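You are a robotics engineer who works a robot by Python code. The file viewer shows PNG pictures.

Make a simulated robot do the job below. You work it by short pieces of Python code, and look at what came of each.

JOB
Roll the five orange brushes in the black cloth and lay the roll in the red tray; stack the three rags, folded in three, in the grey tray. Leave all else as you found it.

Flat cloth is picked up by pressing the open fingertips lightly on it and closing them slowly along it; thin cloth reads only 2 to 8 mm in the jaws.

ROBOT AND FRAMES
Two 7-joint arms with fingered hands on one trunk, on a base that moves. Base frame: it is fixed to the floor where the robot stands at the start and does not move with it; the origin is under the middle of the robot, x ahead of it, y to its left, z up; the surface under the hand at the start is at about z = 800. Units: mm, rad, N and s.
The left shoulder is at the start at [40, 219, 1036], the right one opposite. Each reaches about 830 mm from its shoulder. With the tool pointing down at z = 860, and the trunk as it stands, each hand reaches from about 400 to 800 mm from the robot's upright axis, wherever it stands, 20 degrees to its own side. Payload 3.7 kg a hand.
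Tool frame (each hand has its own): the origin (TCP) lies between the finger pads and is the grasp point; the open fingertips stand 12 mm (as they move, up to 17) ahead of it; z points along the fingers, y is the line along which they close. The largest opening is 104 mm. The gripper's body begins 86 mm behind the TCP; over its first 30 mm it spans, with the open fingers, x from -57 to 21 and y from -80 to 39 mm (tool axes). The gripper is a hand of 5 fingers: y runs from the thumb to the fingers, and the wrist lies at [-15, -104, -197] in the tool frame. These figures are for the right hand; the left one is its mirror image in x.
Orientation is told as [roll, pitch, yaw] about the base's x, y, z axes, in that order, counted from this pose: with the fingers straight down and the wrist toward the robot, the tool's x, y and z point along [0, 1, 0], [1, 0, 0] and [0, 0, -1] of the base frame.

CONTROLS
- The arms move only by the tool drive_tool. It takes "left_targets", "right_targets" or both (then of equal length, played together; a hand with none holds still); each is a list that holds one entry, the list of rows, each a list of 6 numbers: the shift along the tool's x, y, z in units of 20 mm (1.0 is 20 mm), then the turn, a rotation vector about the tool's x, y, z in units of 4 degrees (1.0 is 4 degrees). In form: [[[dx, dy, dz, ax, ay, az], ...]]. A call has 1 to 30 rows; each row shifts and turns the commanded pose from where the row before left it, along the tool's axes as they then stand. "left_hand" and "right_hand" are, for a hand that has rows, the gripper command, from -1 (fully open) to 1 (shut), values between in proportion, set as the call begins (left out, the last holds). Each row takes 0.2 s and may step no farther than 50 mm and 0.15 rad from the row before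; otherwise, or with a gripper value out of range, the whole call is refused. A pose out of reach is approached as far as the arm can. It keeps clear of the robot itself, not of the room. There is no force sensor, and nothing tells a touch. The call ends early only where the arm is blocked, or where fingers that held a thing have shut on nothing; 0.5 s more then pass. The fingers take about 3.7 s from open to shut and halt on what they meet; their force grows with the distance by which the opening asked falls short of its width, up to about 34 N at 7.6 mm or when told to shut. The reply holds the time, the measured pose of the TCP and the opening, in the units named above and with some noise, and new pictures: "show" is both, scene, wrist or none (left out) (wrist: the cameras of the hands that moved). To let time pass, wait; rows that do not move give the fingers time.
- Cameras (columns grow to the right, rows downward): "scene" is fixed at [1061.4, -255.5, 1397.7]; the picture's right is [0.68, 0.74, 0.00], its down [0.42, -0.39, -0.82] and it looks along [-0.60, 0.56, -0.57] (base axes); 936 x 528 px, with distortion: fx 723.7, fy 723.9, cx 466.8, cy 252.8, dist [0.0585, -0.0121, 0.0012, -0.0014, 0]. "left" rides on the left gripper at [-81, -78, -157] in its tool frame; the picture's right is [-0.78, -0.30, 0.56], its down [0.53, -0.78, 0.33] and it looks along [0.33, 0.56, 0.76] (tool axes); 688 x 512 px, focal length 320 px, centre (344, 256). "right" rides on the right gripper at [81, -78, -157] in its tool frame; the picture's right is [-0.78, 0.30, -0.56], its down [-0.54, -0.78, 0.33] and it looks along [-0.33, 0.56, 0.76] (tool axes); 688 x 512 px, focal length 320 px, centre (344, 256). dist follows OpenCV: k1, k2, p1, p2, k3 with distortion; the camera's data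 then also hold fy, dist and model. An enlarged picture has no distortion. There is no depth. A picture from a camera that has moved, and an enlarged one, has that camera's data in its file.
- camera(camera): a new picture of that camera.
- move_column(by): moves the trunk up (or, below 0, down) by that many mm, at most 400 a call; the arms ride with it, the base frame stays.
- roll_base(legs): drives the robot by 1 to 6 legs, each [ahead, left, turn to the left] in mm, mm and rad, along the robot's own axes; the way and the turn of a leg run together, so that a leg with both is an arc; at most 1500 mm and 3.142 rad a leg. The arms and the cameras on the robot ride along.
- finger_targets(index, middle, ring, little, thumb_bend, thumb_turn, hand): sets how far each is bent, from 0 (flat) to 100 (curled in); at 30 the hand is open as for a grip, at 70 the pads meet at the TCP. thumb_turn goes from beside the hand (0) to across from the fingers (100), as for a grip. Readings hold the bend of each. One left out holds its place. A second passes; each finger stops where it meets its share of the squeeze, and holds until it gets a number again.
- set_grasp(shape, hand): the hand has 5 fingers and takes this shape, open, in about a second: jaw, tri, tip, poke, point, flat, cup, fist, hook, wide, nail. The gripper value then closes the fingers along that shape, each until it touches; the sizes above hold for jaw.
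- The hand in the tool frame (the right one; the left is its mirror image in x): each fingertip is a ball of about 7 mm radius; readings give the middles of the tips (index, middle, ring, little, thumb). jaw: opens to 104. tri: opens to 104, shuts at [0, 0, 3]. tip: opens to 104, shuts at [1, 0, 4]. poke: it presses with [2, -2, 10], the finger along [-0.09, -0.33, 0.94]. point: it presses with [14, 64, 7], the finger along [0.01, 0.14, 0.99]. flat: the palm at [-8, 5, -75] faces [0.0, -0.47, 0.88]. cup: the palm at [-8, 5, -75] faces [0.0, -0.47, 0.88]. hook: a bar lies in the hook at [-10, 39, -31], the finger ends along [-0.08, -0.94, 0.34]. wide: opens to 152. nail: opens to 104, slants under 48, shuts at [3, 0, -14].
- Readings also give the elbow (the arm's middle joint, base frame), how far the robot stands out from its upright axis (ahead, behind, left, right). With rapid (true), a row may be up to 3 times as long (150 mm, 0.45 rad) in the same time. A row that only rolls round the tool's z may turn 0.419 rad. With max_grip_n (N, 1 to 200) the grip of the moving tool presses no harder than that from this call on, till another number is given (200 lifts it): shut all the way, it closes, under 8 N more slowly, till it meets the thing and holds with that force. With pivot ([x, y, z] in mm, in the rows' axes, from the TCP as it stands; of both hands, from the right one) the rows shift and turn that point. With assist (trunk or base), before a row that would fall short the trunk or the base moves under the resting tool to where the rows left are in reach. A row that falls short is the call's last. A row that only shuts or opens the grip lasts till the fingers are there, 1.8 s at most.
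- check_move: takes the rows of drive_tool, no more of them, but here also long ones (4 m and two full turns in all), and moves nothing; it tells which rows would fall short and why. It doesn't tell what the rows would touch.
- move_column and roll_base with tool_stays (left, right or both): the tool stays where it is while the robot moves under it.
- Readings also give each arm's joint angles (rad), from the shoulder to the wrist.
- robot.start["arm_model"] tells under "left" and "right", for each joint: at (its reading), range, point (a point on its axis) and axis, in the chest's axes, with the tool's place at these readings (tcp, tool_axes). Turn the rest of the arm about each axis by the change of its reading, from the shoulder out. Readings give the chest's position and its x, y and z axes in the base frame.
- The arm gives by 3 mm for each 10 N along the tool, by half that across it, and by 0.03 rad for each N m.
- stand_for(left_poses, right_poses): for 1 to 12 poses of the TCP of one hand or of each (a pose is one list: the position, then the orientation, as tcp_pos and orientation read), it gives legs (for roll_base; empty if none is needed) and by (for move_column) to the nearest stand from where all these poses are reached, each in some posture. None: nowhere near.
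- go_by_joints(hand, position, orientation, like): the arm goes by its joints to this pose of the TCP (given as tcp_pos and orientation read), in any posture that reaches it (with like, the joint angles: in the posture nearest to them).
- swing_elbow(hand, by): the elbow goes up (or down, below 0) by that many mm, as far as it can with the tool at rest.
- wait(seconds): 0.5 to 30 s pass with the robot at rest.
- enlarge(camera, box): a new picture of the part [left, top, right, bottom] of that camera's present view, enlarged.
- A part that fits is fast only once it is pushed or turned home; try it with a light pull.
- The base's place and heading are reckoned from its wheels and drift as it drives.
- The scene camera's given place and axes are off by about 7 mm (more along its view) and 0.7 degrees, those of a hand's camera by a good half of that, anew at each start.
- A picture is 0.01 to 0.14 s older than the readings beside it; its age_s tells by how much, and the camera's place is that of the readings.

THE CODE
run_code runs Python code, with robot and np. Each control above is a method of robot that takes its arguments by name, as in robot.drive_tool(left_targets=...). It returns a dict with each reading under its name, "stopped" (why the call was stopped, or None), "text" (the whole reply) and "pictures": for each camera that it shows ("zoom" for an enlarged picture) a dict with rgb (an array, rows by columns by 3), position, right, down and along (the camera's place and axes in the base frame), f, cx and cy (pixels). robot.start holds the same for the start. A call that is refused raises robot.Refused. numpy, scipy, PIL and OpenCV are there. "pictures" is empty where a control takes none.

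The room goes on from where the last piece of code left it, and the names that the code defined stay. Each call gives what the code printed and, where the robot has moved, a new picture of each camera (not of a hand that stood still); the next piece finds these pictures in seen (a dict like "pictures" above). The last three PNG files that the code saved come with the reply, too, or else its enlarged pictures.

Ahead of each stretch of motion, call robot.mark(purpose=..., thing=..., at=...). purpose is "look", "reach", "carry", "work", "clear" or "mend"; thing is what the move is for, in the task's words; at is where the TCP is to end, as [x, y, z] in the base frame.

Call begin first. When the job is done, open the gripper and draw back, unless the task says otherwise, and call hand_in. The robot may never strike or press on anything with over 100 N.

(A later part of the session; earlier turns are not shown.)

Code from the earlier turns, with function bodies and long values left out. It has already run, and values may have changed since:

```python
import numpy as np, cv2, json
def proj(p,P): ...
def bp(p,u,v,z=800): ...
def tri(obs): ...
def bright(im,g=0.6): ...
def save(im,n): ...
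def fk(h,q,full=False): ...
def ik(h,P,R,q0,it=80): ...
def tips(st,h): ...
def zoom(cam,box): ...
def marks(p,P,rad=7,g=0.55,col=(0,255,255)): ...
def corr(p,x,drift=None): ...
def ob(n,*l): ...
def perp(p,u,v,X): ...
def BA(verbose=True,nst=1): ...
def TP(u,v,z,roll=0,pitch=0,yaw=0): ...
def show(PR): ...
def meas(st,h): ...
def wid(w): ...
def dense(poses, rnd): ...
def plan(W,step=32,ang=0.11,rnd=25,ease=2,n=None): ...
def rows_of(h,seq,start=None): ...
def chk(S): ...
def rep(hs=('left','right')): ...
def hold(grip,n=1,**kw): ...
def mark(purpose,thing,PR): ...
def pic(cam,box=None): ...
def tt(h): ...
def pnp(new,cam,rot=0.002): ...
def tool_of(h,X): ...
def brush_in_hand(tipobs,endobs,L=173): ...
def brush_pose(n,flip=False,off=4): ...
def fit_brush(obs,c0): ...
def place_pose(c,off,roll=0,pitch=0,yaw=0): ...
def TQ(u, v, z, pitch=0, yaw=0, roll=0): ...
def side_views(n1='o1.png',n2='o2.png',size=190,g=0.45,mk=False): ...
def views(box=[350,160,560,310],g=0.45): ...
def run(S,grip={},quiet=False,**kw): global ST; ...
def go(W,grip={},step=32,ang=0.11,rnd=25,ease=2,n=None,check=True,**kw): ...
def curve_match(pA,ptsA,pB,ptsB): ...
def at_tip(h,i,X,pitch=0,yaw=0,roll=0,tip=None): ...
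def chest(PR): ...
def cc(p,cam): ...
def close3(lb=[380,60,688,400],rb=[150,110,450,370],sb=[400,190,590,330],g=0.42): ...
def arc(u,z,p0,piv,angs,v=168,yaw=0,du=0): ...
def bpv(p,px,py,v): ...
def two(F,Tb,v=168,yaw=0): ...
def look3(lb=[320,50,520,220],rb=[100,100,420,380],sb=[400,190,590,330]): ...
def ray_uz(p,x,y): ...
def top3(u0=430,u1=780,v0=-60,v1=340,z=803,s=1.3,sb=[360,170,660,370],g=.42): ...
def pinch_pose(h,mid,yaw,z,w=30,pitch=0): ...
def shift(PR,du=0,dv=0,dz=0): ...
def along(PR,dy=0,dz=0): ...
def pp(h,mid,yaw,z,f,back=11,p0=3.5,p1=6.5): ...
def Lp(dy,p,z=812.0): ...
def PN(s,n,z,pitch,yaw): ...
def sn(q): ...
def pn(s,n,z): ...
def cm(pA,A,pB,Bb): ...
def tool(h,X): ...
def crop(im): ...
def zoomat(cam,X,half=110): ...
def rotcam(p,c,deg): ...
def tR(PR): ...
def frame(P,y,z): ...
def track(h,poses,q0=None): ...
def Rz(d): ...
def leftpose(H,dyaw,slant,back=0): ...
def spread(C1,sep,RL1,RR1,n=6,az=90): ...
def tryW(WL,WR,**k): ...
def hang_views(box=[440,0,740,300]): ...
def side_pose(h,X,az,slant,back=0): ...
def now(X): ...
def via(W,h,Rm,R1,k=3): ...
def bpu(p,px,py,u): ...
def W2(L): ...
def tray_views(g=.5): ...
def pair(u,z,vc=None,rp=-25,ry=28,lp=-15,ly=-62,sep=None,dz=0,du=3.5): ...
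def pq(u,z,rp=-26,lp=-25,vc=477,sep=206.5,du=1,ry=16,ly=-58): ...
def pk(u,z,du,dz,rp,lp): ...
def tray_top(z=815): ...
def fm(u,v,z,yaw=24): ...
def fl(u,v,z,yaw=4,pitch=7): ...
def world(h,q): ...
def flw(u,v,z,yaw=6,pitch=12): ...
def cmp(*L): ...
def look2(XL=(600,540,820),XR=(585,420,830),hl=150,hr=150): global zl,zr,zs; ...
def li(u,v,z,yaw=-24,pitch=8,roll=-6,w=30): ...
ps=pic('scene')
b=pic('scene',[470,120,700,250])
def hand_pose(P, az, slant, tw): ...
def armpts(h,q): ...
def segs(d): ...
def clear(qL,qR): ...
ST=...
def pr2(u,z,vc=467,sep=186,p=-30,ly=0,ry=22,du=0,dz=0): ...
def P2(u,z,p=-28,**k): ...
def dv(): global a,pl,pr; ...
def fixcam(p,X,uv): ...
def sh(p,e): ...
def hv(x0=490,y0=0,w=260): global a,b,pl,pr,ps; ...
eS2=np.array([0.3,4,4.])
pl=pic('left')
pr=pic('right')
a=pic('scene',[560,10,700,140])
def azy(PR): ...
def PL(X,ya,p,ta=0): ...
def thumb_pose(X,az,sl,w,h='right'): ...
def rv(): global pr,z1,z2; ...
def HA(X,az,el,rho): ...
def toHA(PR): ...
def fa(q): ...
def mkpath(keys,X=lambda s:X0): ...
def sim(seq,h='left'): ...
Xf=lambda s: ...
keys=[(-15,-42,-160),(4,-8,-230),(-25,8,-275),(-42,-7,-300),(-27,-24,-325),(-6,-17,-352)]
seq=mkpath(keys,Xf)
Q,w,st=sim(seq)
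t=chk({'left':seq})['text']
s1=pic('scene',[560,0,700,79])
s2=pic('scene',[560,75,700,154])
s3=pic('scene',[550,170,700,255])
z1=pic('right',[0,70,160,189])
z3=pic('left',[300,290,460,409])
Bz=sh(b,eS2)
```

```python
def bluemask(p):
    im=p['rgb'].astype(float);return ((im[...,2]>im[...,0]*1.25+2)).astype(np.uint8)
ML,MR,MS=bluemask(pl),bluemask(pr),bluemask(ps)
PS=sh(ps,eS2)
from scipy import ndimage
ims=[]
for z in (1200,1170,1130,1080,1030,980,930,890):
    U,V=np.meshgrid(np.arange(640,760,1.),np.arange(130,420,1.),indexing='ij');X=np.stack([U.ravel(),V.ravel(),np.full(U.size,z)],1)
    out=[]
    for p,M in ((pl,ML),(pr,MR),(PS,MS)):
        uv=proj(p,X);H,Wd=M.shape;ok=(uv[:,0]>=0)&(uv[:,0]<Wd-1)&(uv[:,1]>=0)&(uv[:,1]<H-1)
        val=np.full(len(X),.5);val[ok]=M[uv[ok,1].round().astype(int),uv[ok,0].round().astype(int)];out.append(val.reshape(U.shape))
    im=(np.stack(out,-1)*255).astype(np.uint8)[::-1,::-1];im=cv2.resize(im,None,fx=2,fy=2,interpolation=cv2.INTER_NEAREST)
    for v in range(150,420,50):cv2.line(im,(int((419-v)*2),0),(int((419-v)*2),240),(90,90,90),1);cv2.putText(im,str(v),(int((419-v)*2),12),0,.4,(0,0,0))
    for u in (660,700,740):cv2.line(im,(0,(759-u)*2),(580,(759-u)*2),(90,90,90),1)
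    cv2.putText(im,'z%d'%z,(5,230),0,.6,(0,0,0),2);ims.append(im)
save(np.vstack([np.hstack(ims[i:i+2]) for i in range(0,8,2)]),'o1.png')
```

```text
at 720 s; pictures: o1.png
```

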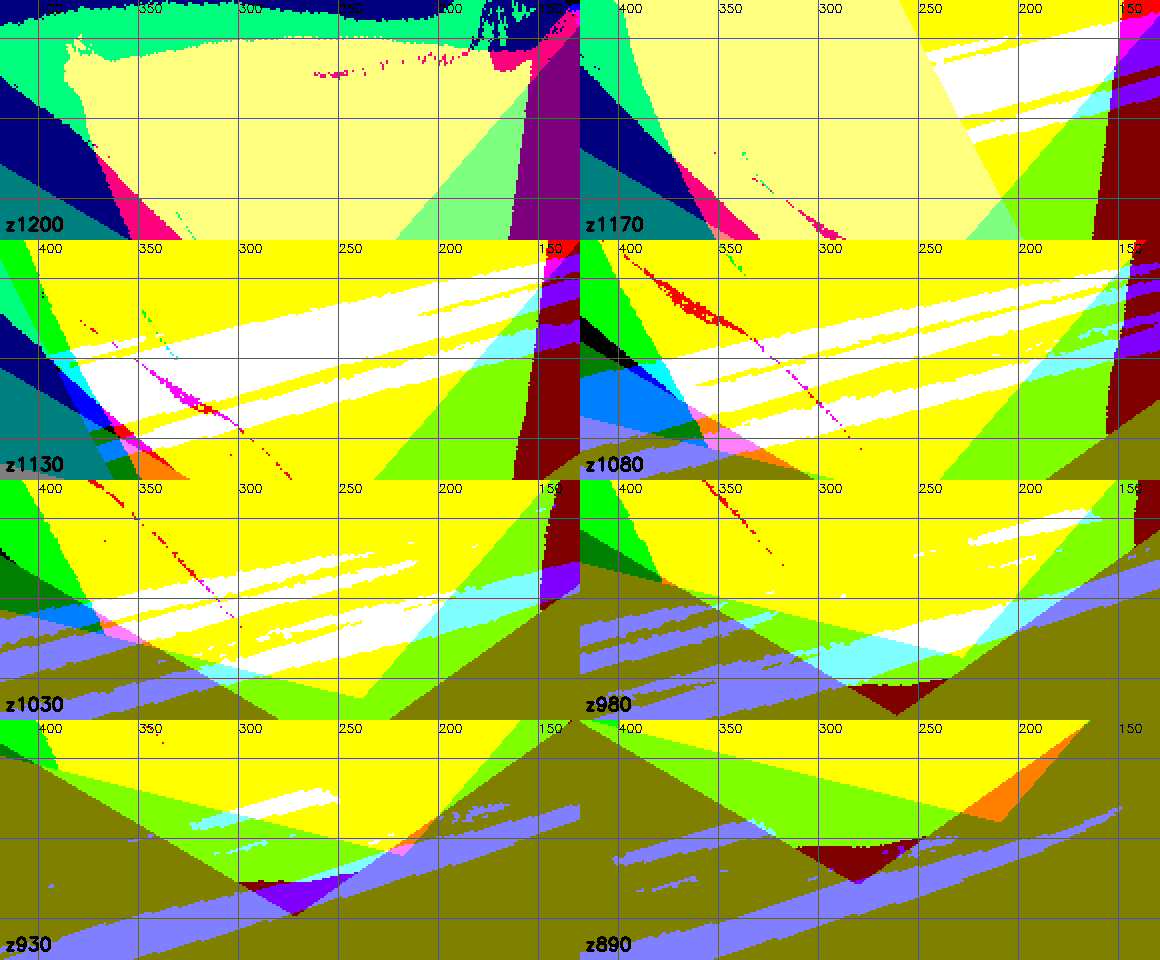

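```python
def PB(u,z,p=-28,ly=-30,ry=22,sep=186,du=0,dz=0,vc=470,lr=0):
    return TP(u+du/2,vc+sep/2,z+dz/2,lr,p,ly),TP(u-du/2,vc-sep/2,z-dz/2,0,p,ry)
for ly in (-40,-30,-15):
    L=[PB(676,1228,-33,ly,vc=400),PB(670,1218,-30,ly),PB(674,1180,ly=ly),PB(656,1159,ly=ly),PB(623,1133,ly=ly),PB(590,1098,ly=ly),PB(560,1069,ly=ly),PB(560,1041,ly=ly),PB(585,1026,-25,ly),PB(622,993,-22,ly),PB(654,962,-22,ly),PB(654,939,-22,ly),PB(642,920,-23,ly),PB(614,891,-22,ly),PB(592,865,-18,ly),PB(578,847,-14,ly),PB(570,838,-12,ly)]
    W=W2(L);S=plan(W);Q,w,st=sim(S['left']);Q2,w2,st2=sim(S['right'],'right')
    print(ly,len(S['left']),round(w,2),Q.min(0).round(2),Q.max(0).round(2),min(clear(a_,b_)[0] for a_,b_ in zip(Q[::3],Q2[::3])),chk(S)['text'][:200].replace('\n',' '))
```

```text
-40 26 0.55 [-1.07  0.9  -2.54  1.45 -2.35 -0.86 -2.97] [ 2.82  2.4  -0.    2.07 -1.43  0.87 -1.55] (80, 'cam', 'cam') left hand would fall short: row 6, 7, 8, 9 (row 6: joint 7 at its end (1 is at the shoulder); short by 19.0 mm and 0.087 rad; another posture of the arm reaches the last pose; with assist the robot lo
-30 24 0.54 [-1.03  0.9  -2.54  1.6  -2.35 -0.64 -2.97] [ 2.76  2.39  0.1   2.05 -1.57  0.87 -1.55] (105, 'cam', 'cam') left hand would fall short: row 5, 6, 7, 8 (row 5: joint 7 at its end (1 is at the shoulder); short by 9.0 mm and 0.035 rad; another posture of the arm reaches the last pose; with assist the robot loo
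-15 24 0.01 [ 1.11  0.9  -2.42  1.76 -2.83  0.14 -2.97] [ 2.68  1.85 -1.64  2.16 -1.47  0.87 -1.55] (102, 'cam', 'cam') every row is in reach left fingertips at the last pose, as now bent (base frame): [[342.0, 717.0, 834.0], [351.0, 736.0, 832.0], [341.0, 751.0, 836.0], [339.0, 765.0, 848.0], [344.0, 730.0, 835.0]] ri
at 720 s; pictures: scene
```

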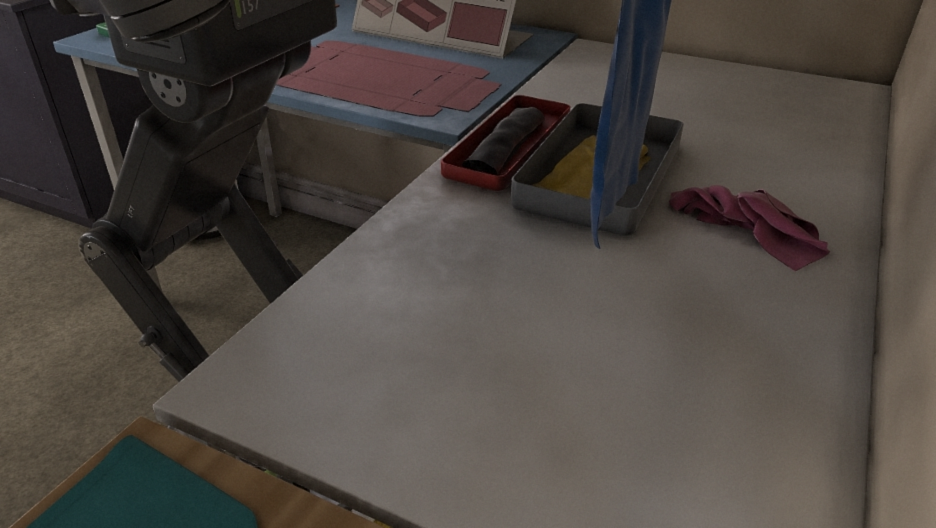

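```python
def PB(u,z,p=-28,ly=-15,ry=22,sep=186,du=0,dz=0,vc=470,lr=0,lp=0):
    return TP(u+du/2,vc+sep/2,z+dz/2,lr,p+lp,ly),TP(u-du/2,vc-sep/2,z-dz/2,0,p,ry)
base=[(670,1218,-30),(674,1180,-28),(656,1159,-28),(623,1133,-28),(590,1098,-28),(560,1069,-28),(560,1041,-28),(585,1026,-25),(622,993,-22),(654,962,-22),(654,939,-22),(642,920,-23),(614,891,-22),(592,865,-18),(578,847,-14),(570,838,-12)]
for ly,lr,lp in [(-22,0,0),(-22,15,0),(-22,-15,0),(-25,0,10),(-25,15,10),(-30,15,10),(-30,25,10),(-25,-15,10)]:
    L=[PB(676,1228,-33,ly*.6,vc=400,lr=lr*.6,lp=lp*.6)]+[PB(u,z,p,ly,lr=lr,lp=lp*(-p/30)) for u,z,p in base]
    W=W2(L);S=plan(W);Q,w,st=sim(S['left']);Q2,w2,st2=sim(S['right'],'right')
    print(ly,lr,lp,azy(L[1][0]),round(w,2),Q.min(0).round(2)[4:],min(clear(a_,b_)[0] for a_,b_ in zip(Q[::3],Q2[::3])),chk(S)['text'][:110].replace('\n',' '))
```

```text
-22 0 0 -22 0.12 [-2.35 -0.39 -2.97] (105, 'cam', 'cam') left hand would fall short: row 7, 8 (row 7: joint 7 at its end (1 is at the shoulder); short by 15.0 mm and 0
-22 15 0 -22 0.0 [-2.83  0.33 -2.97] (85, 'cam', 'cam') every row is in reach left fingertips at the last pose, as now bent (base frame): [[341.0, 717.0, 832.0], [352
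-22 -15 0 -22 0.53 [-2.35 -0.67 -2.97] (108, 'cam', 'cam') left hand would fall short: row 6, 7, 8, 19 (row 6: joint 7 at its end (1 is at the shoulder); short by 9.0 mm
-25 0 10 -25 0.26 [-2.35 -0.42 -2.97] (98, 'cam', 'cam') left hand would fall short: row 7, 8 (row 7: joint 7 at its end (1 is at the shoulder); short by 27.0 mm and 0
-25 15 10 -25 0.09 [-2.61  0.38 -2.97] (87, 'cam', 'cam') left hand would fall short: row 8 (row 8: joint 7 at its end (1 is at the shoulder); short by 29.0 mm and 0.05
-30 15 10 -30 0.14 [-2.83 -0.26 -2.97] (102, 'cam', 'cam') left hand would fall short: row 7, 8 (row 7: joint 7 at its end (1 is at the shoulder); short by 19.0 mm and 0
-30 25 10 -30 0.07 [-2.83  0.47 -2.97] (89, 'cam', 'cam') left hand would fall short: row 8 (row 8: joint 7 at its end (1 is at the shoulder); short by 24.0 mm and 0.05
-25 -15 10 -25 0.6 [-2.35 -0.71 -2.97] (101, 'cam', 'cam') left hand would fall short: row 6, 7, 8, 19 (row 6: joint 7 at its end (1 is at the shoulder); short by 15.0 m
at 720 s; pictures: scene
```

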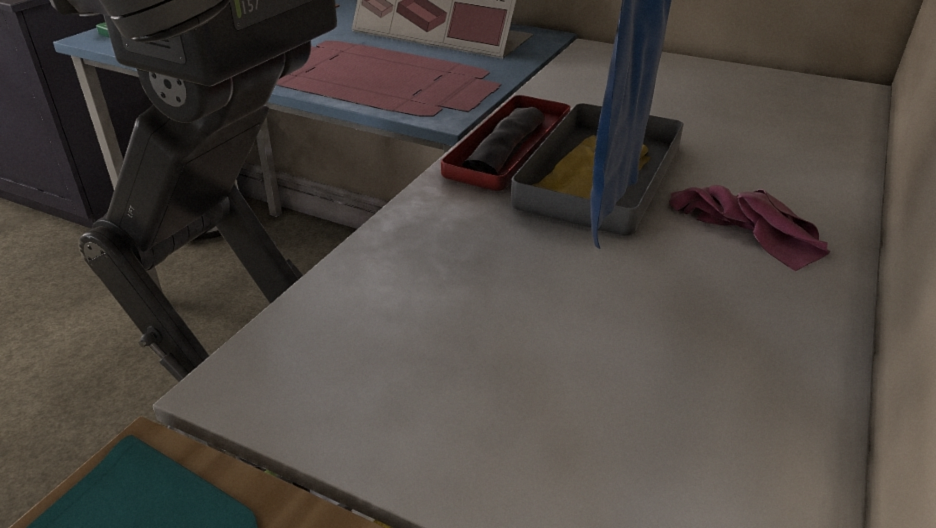

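```python
L=[PB(680,1230,-34,-9,vc=400,lr=0),PB(670,1222,-31,-15,lr=4,vc=462),PB(669,1205,-30,-15,lr=4)]
mark('carry','blue rag',PB(570,838)[1])
go(W2(L),step=30)
robot.wait(seconds=1.0)
hv(500,0,260)
```

```text
left t 722.9 at [666.9, 563.2, 1204.0, 3.8, -30.2, -14.9] err [-2.1  0.2 -1. ] w 0.0 q [2.48, 1.39, -2.17, 1.82, -1.67, 0.68, -2.88]
right t 722.9 at [667.5, 377.1, 1206.4, 0.2, -30.2, 21.8] err [-1.5  0.1  1.4] w 0.0 q [1.86, -0.07, -1.48, 1.42, 0.75, -1.21, 1.29]
at 724 s; pictures: scene, right, left, o1.png, o2.png
```

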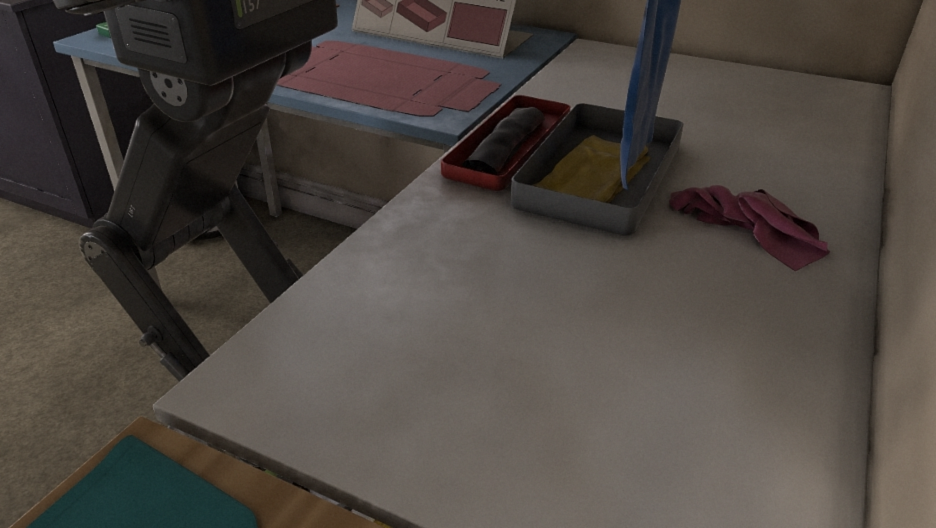

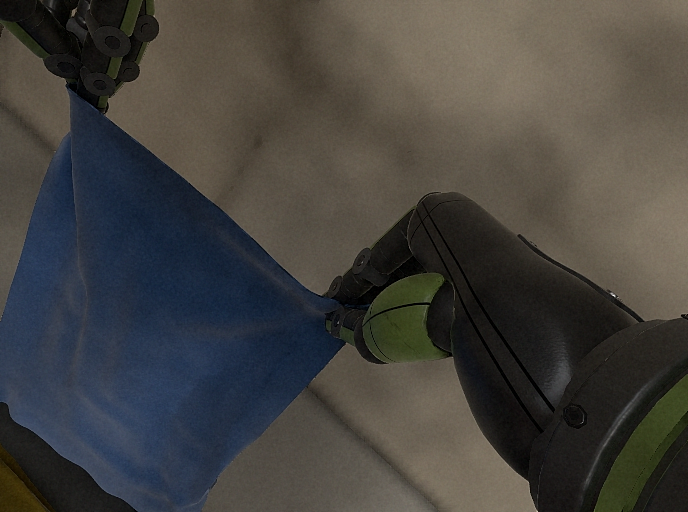

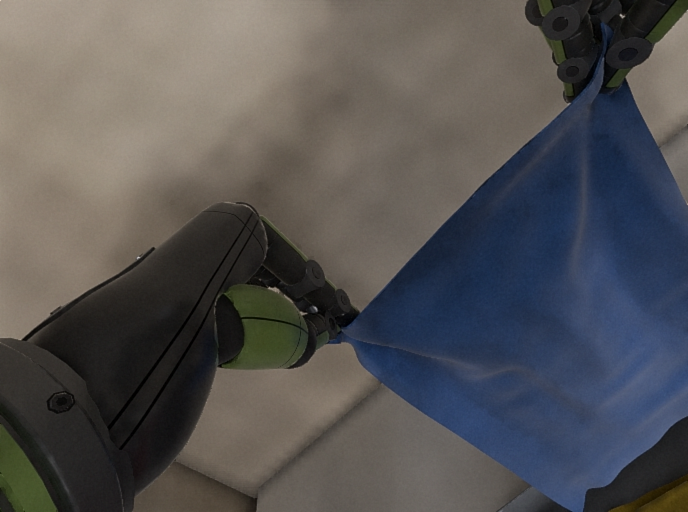

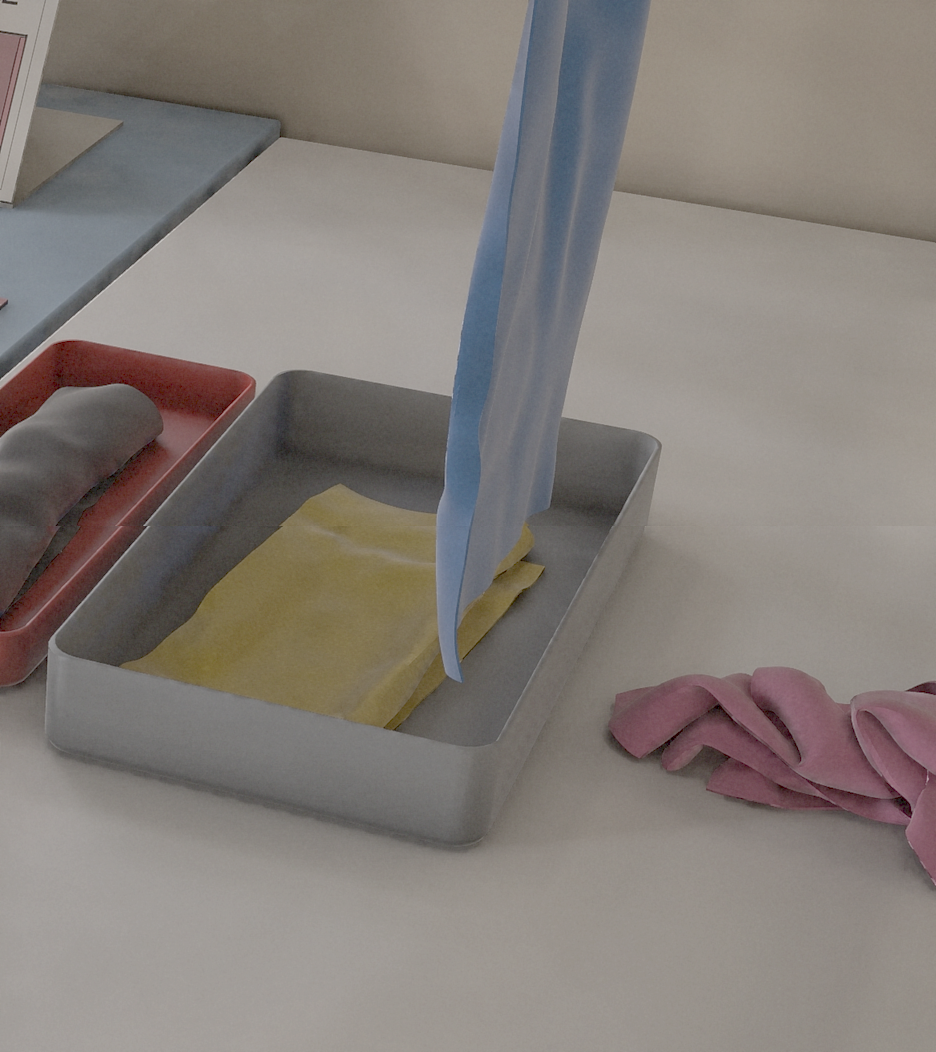

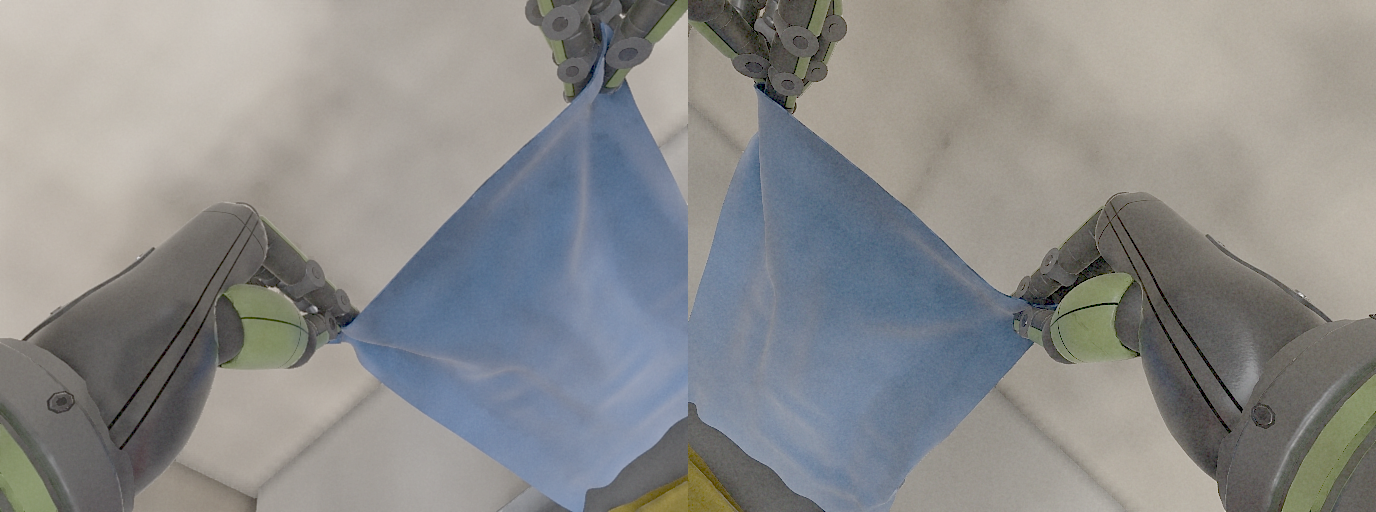

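```python
A=sh(a,eS2);Bz=sh(b,eS2)
print(tri([(pl,587,490),(pr,5,403)]),tri([(pl,587,490),(A,549,508)]),tri([(pr,5,403),(A,549,508)]))
for v in (345,355,365):print('D',bpv(Bz,461,682-528,v).round())
for nm,p,uv,z in [('y farleft fold',Bz,(533,540-528),814),('y bottom farleft',Bz,(544,566-528),805),('y nearleft',A,(340,486),815),('y near',Bz,(130,663-528),812),('y far right',Bz,(390,727-528),806),('rim farleft',A,(660,440),853),('rim far right',Bz,(497,742-528),853)]:
    print(nm,bp(p,*uv,z).round())
z3=pic('left',[520,400,688,512+0]);save(bright(z3['rgb'],.4),'o1.png')
```

```text
(array([658.31493262, 535.78737684, 906.05674335]), [5.5, 5.5]) (array([682.41536877, 539.51752682, 860.32029604]), [0.8, 0.8]) (array([676.13743576, 555.45309123, 850.72805045]), [2.7, 2.7])
D [697. 345. 869.]
D [695. 355. 864.]
D [693. 365. 858.]
y farleft fold [664. 602. 814.]
y bottom farleft [673. 595. 805.]
y nearleft [560. 609. 815.]
y near [532. 392. 812.]
y far right [655. 403. 806.]
rim farleft [707. 657. 853.]
rim far right [718. 333. 853.]
at 724 s; pictures: o1.png
```

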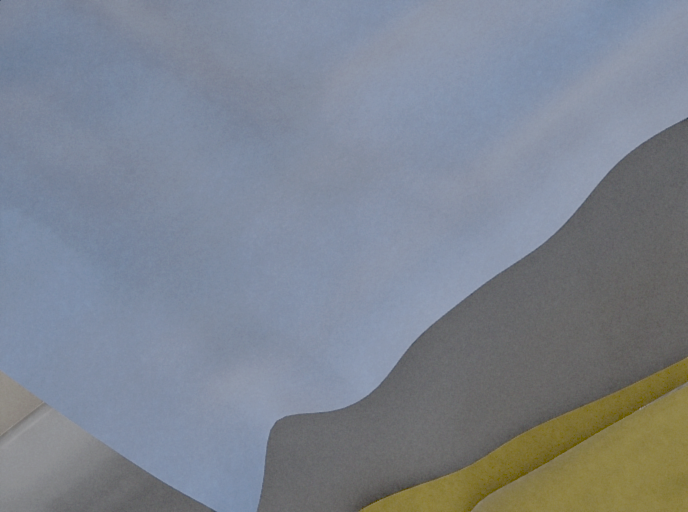

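```python
for uv in [(688,118),(620,165),(555,235),(420,338),(365,398),(310,414),(275,420),(266,460),(258,512)]:
    print(uv,bp(z3,*uv,860).round())
print('side edge rays');
for uv in [(0,372),(100,440),(215,510)]:
    print(uv,[bp(z3,*uv,z).round().tolist() for z in (1000,950,900,870)])
print(pl['position'])
for uv in [(5,403),(15,418),(50,447),(80,465),(110,492),(135,508)]: print('R',uv,bp(pr,*uv,860).round())
```

```text
(688, 118) [686. 419. 860.]
(620, 165) [686. 438. 860.]
(555, 235) [683. 460. 860.]
(420, 338) [681. 500. 860.]
(365, 398) [678. 519. 860.]
(310, 414) [681. 532. 860.]
(275, 420) [684. 539. 860.]
(266, 460) [678. 547. 860.]
(258, 512) [671. 557. 860.]
side edge rays
(0, 372) [[654.0, 564.0, 1000.0], [679.0, 574.0, 950.0], [705.0, 583.0, 900.0], [720.0, 589.0, 870.0]]
(100, 440) [[637.0, 556.0, 1000.0], [659.0, 564.0, 950.0], [682.0, 572.0, 900.0], [695.0, 577.0, 870.0]]
(215, 510) [[620.0, 547.0, 1000.0], [640.0, 553.0, 950.0], [660.0, 560.0, 900.0], [672.0, 563.0, 870.0]]
[ 503.3723203   508.73084414 1294.83349421]
R (5, 403) [670. 551. 860.]
R (15, 418) [667. 532. 860.]
R (50, 447) [670. 486. 860.]
R (80, 465) [676. 452. 860.]
R (110, 492) [677. 411. 860.]
R (135, 508) [682. 380. 860.]
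at 724 s; pictures: none, as the robot has not moved
```

```python
K=dict(ly=-15,lr=4,vc=474)
rest=[(590,1098,-28),(560,1069,-28),(560,1041,-28),(585,1026,-25),(622,993,-22),(654,962,-22),(654,939,-22),(642,920,-23),(614,891,-22),(592,865,-18),(578,847,-14),(570,838,-12)]
L=[PB(668,1182,-28,**K),PB(654,1159,-28,**K),PB(620,1132,-28,**K)]
print(chk(plan(W2(L+[PB(u,z,p,**K) for u,z,p in rest]),step=22))['text'][:120])
mark('work','blue rag',PB(570,838)[1])
go(W2(L),step=18,rnd=12)
dv()
```

```text
every row is in reach
left fingertips at the last pose, as now bent (base frame): [[340.0, 721.0, 833.0], [351.0, 742.0,
left t 726.1 at [618.4, 566.9, 1131.0, 3.6, -28.6, -14.8] err [-1.6 -0.1 -1. ] w 0.0 q [2.41, 1.62, -2.17, 2.02, -1.83, 0.69, -2.85]
right t 726.1 at [619.0, 381.2, 1132.9, 0.0, -28.2, 21.9] err [-1.   0.2  0.9] w 0.0 q [1.78, -0.08, -1.57, 1.62, 0.64, -1.32, 1.48]
at 727 s; pictures: scene, right, left, o1.png, o2.png
```

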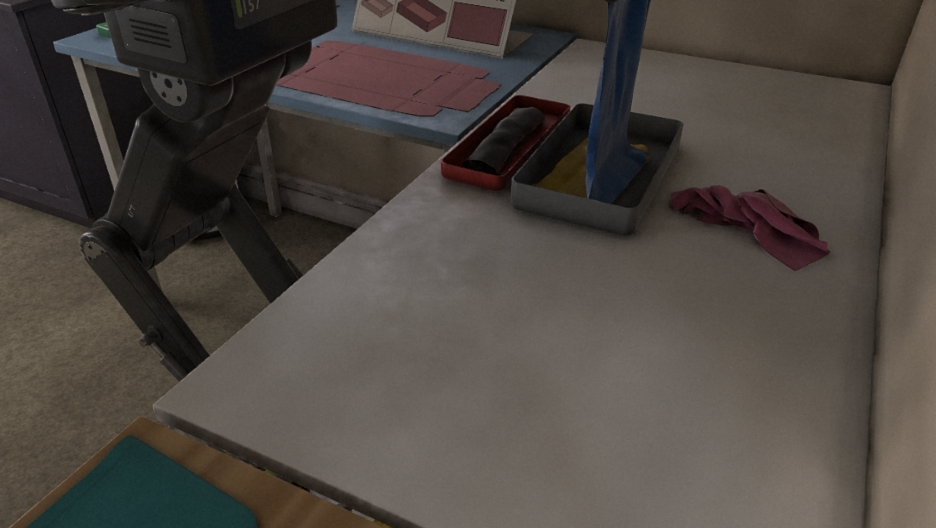

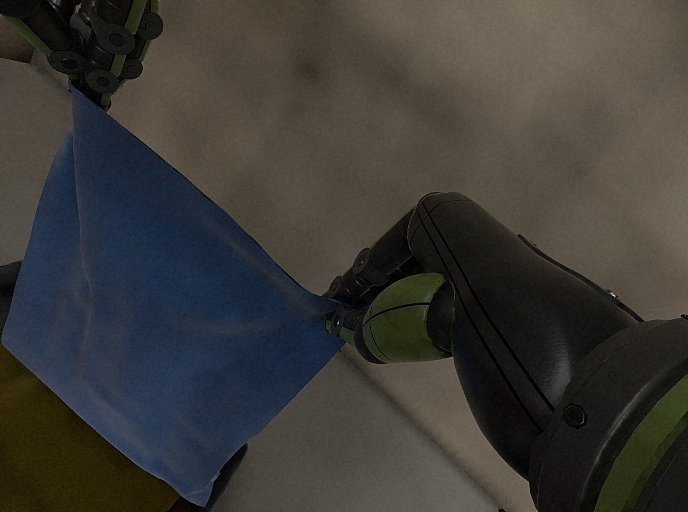

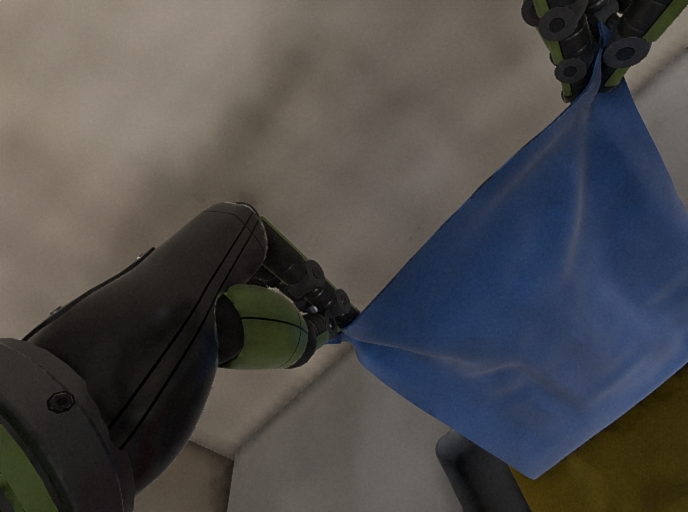

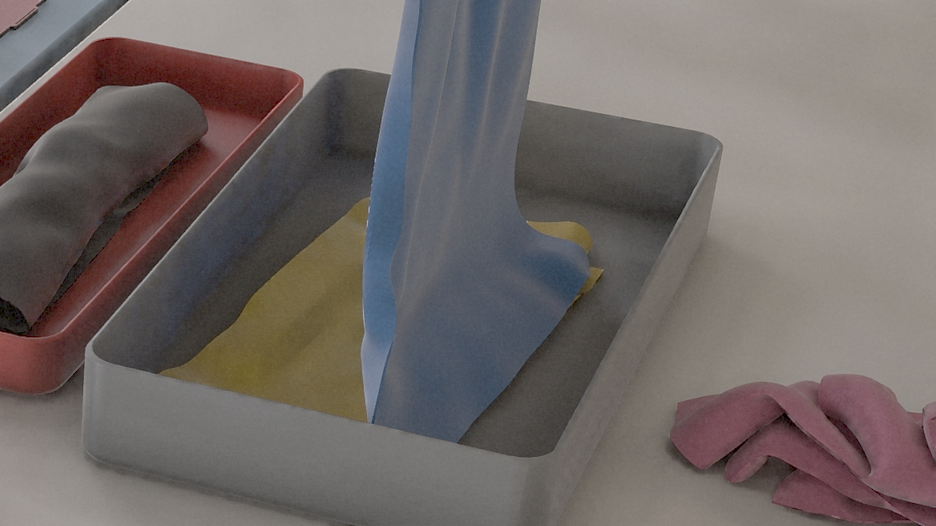

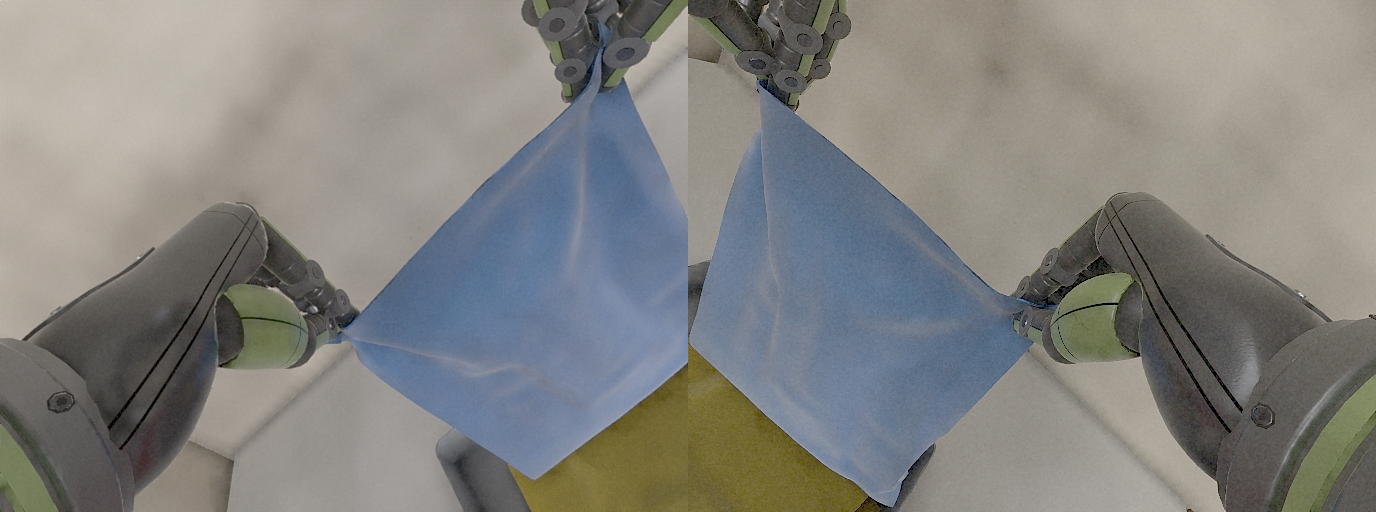

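```python
A=sh(a,eS2)
for uv,z in [((588,278),810),((520,368),806),((458,442),806),((575,243),820),((527,222),828)]: print(uv,bp(A,*uv,z).round())
for uv in [(535,479),(600,428),(680,368)]: print('L',bp(pl,*uv,822).round())
for uv in [(3,343),(100,430),(180,495),(205,506)]: print('R',bp(pr,*uv,822).round())
```

```text
(588, 278) [672. 570. 810.]
(520, 368) [668. 477. 806.]
(458, 442) [663. 400. 806.]
(575, 243) [661. 583. 820.]
(527, 222) [638. 577. 828.]
L [641. 577. 822.]
L [644. 493. 822.]
L [646. 399. 822.]
R [628. 594. 822.]
R [633. 461. 822.]
R [641. 354. 822.]
R [650. 325. 822.]
at 727 s; pictures: none, as the robot has not moved
```

```python
L=[PB(590,1098,-28,**K),PB(560,1069,-28,**K),PB(560,1041,-28,**K),PB(585,1026,-25,**K),PB(606,1008,-23,**K)]
go(W2(L),step=20,rnd=10)
dv()
```

```text
left t 729.3 at [604.8, 566.5, 1006.8, 3.6, -23.5, -14.9] err [-1.2 -0.5 -1.2] w 0.0 q [1.98, 1.63, -2.13, 2.04, -2.14, 0.44, -2.66]
right t 729.3 at [604.2, 381.0, 1009.3, -0.0, -23.0, 22.0] err [-1.8  0.   1.3] w 0.0 q [1.44, -0.09, -1.6, 1.62, 0.4, -1.36, 1.45]
at 730 s; pictures: scene, right, left, o1.png, o2.png
```

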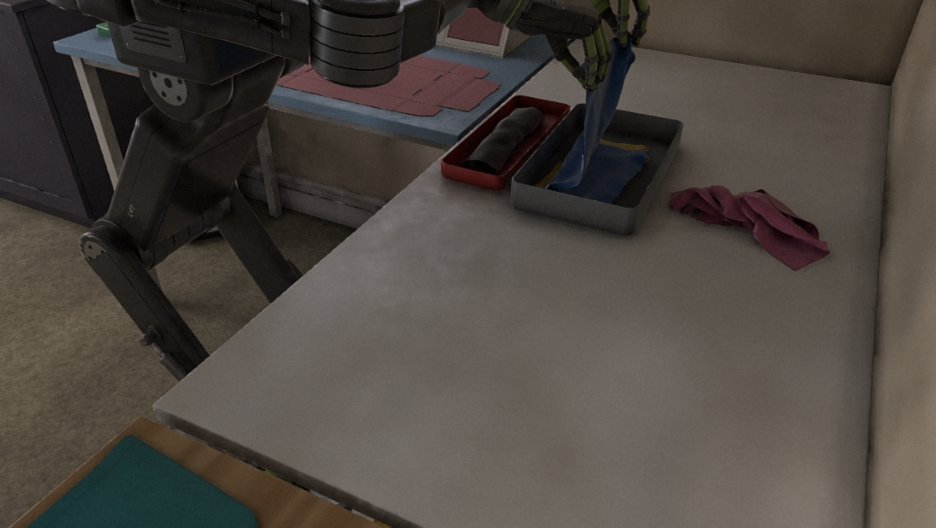

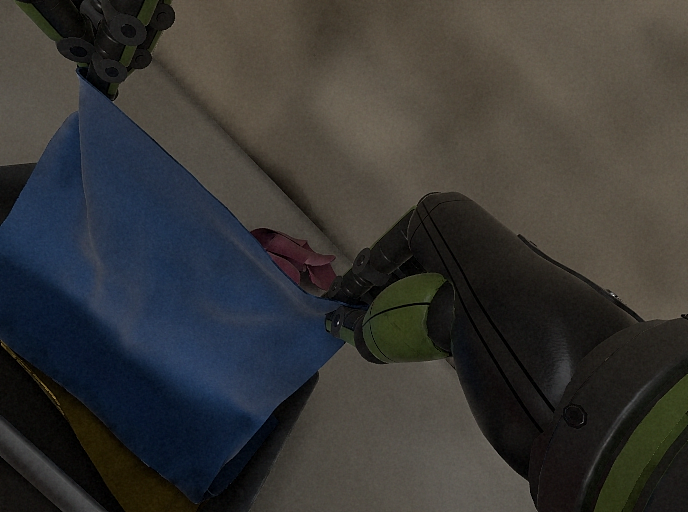

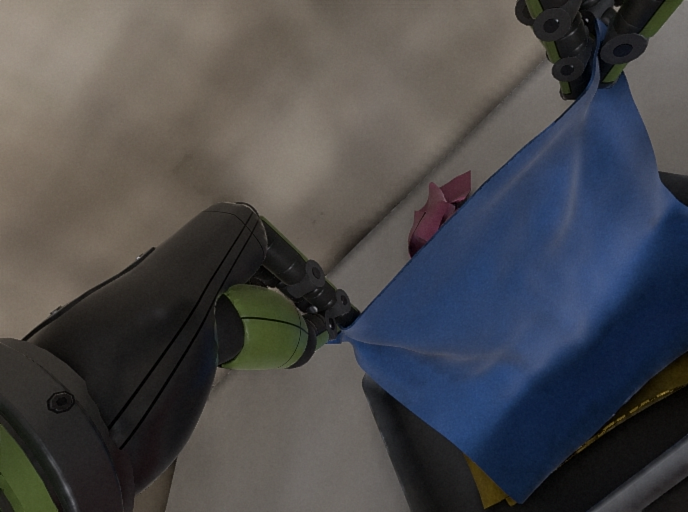

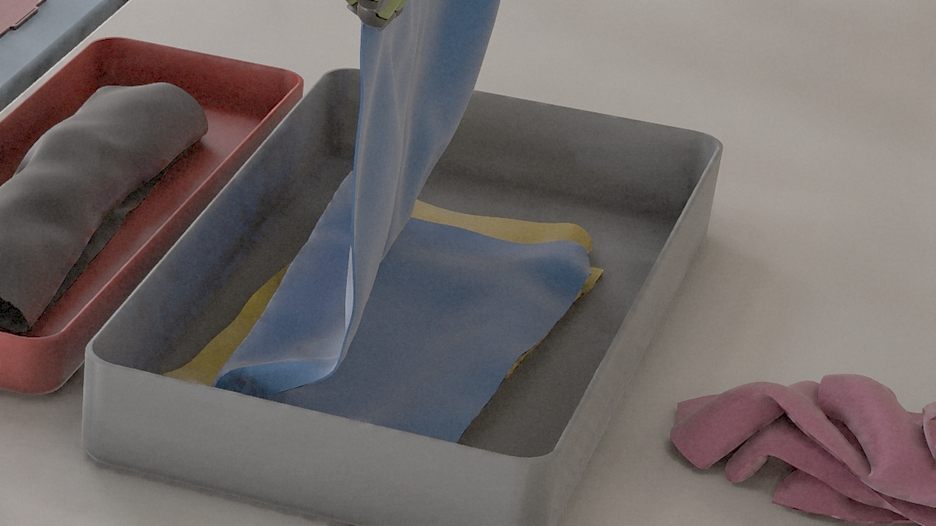

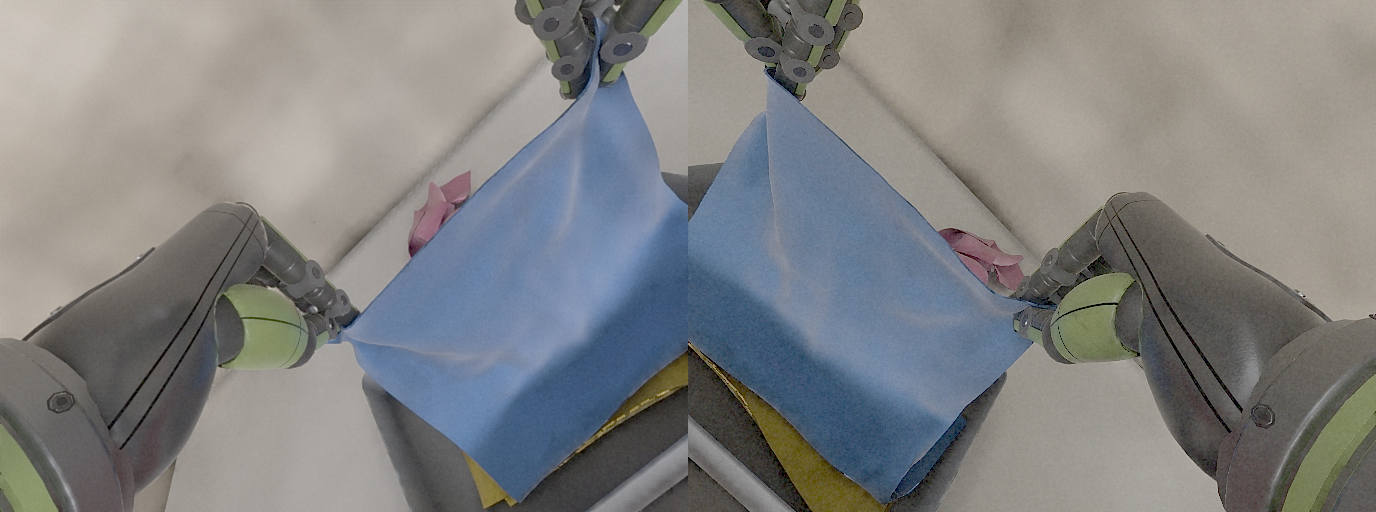

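```python
A=sh(a,eS2)
for uv in [(522,502),(570,452),(620,405),(688,352)]: print('L',bp(pl,*uv,818).round())
for uv in [(3,342),(60,385),(130,450),(195,500)]: print('R',bp(pr,*uv,818).round())
for uv in [(215,385),(285,275),(350,175)]: print('S',bp(A,*uv,820).round())
print(tri([(pl,522,502),(A,350,175)]),tri([(pr,197,500),(A,216,385)]))
for uv in [(488,510),(512,505),(688,385)]: print('Ly',bp(pl,*uv,812).round())
for uv in [(60,405),(120,505)]: print('Ry',bp(pr,*uv,812).round())
```

```text
L [552. 579. 818.]
L [559. 529. 818.]
L [563. 481. 818.]
L [564. 424. 818.]
R [548. 530. 818.]
R [554. 481. 818.]
R [557. 410. 818.]
R [564. 348. 818.]
S [561. 374. 820.]
S [550. 486. 820.]
S [540. 604. 820.]
(array([547.82033131, 576.12421513, 832.72211682]), [0.9, 0.9]) (array([564.4535077 , 351.33431678, 831.14172838]), [4.7, 4.7])
Ly [562. 607. 812.]
Ly [556. 588. 812.]
Ly [552. 442. 812.]
Ry [548. 470. 812.]
Ry [534. 387. 812.]
at 730 s; pictures: none, as the robot has not moved
```

```python
L=[PB(622,993,-22,**K),PB(654,962,-22,**K),PB(654,940,-22,**K),PB(642,921,-23,**K),PB(616,893,-22,**K)]
go(W2(L),step=18,rnd=9)
dv()
```

```text
left t 732.9 at [615.2, 566.0, 892.8, 3.8, -22.3, -14.8] err [-0.8 -1.  -0.2] w 0.0 q [0.71, 1.46, -1.18, 1.88, -2.87, 0.26, -2.04]
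right t 732.9 at [615.1, 380.7, 893.7, -0.1, -22.1, 21.9] err [-0.9 -0.3  0.7] w 0.0 q [1.13, -0.1, -1.61, 1.45, 0.12, -1.22, 1.41]
at 733 s; pictures: scene, right, left, o1.png, o2.png
```

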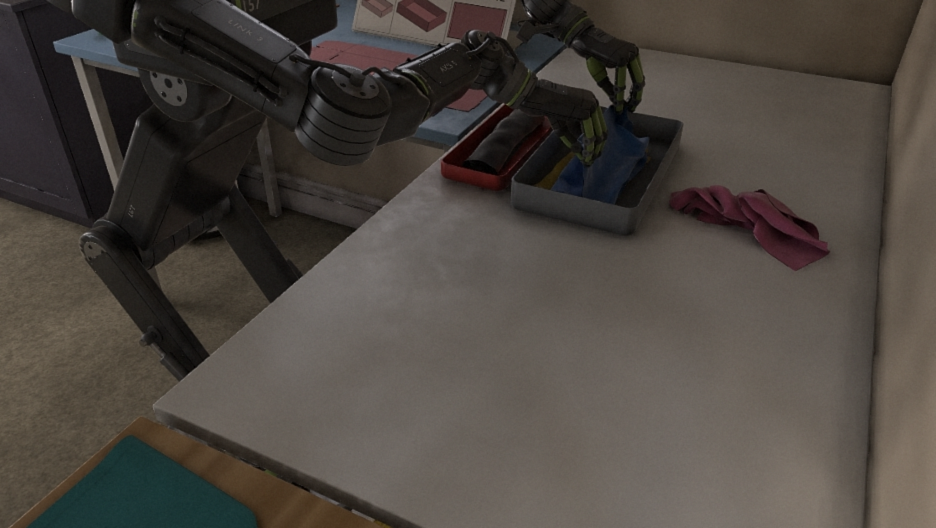

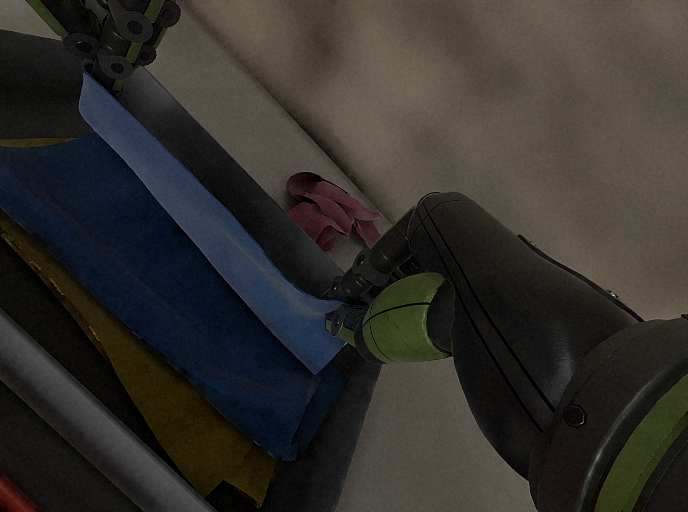

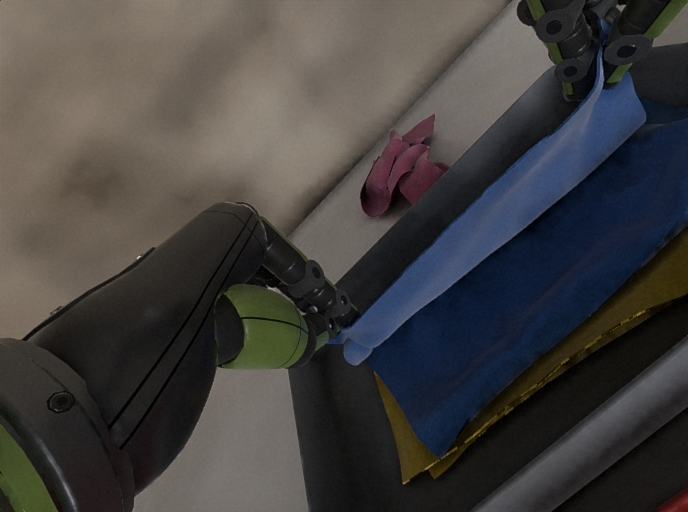

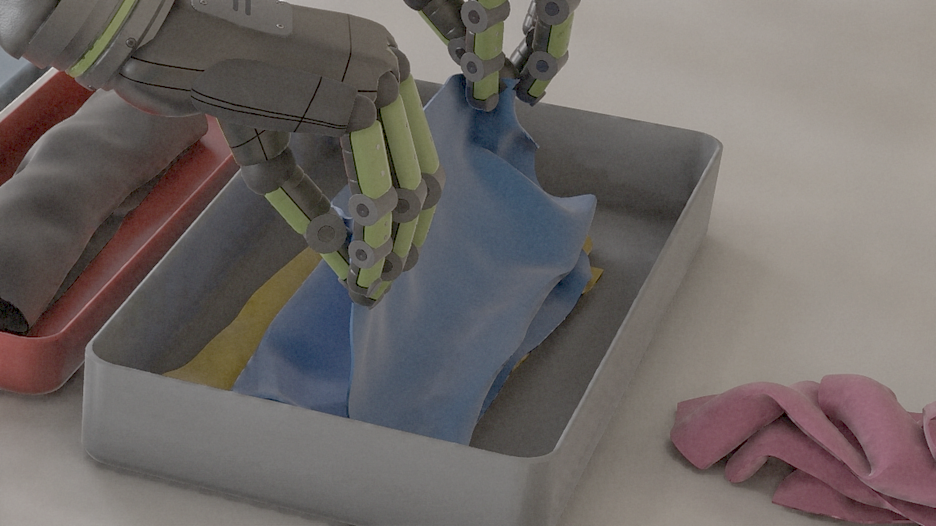

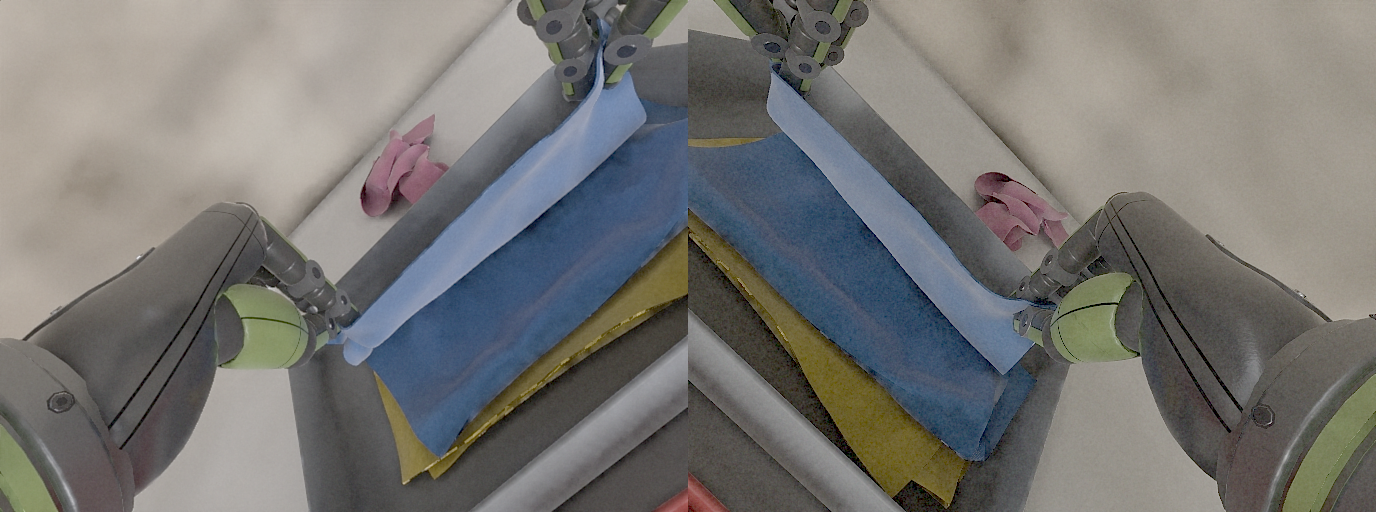

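```python
A=sh(a,eS2)
print([bp(A,*uv,z).round() for uv,z in [((470,440),822),((500,375),822),((555,285),828)]],bpv(A,595,200,570).round())
K2=dict(ly=-12,lr=4,vc=474)
L=[PB(594,868,-19,du=-6,ry=24,**K2),PB(580,851,-16,du=-10,ry=26,**K2)]
print(chk(plan(W2(L+[PB(571,838,-13,du=-12,ry=27,**K2)]),step=12))['text'][:100])
go(W2(L),step=12,rnd=8)
dv()
```

```text
[array([674., 377., 822.]), array([668., 437., 822.]), array([668., 520., 828.])] [669. 570. 850.]
every row is in reach
left fingertips at the last pose, as now bent (base frame): [[336.0, 719.0, 83
left t 735.4 at [574.8, 566.6, 849.9, 3.8, -16.2, -11.9] err [-0.2 -0.4 -1.1] w 0.0 q [0.2, 1.44, -0.75, 1.94, -2.86, 0.37, -2.09]
right t 735.4 at [583.7, 381.2, 852.2, 0.0, -16.3, 25.8] err [-1.3  0.2  1.2] w 0.0 q [1.03, -0.09, -1.6, 1.45, 0.14, -1.18, 1.31]
at 735 s; pictures: scene, right, left, o1.png, o2.png
```

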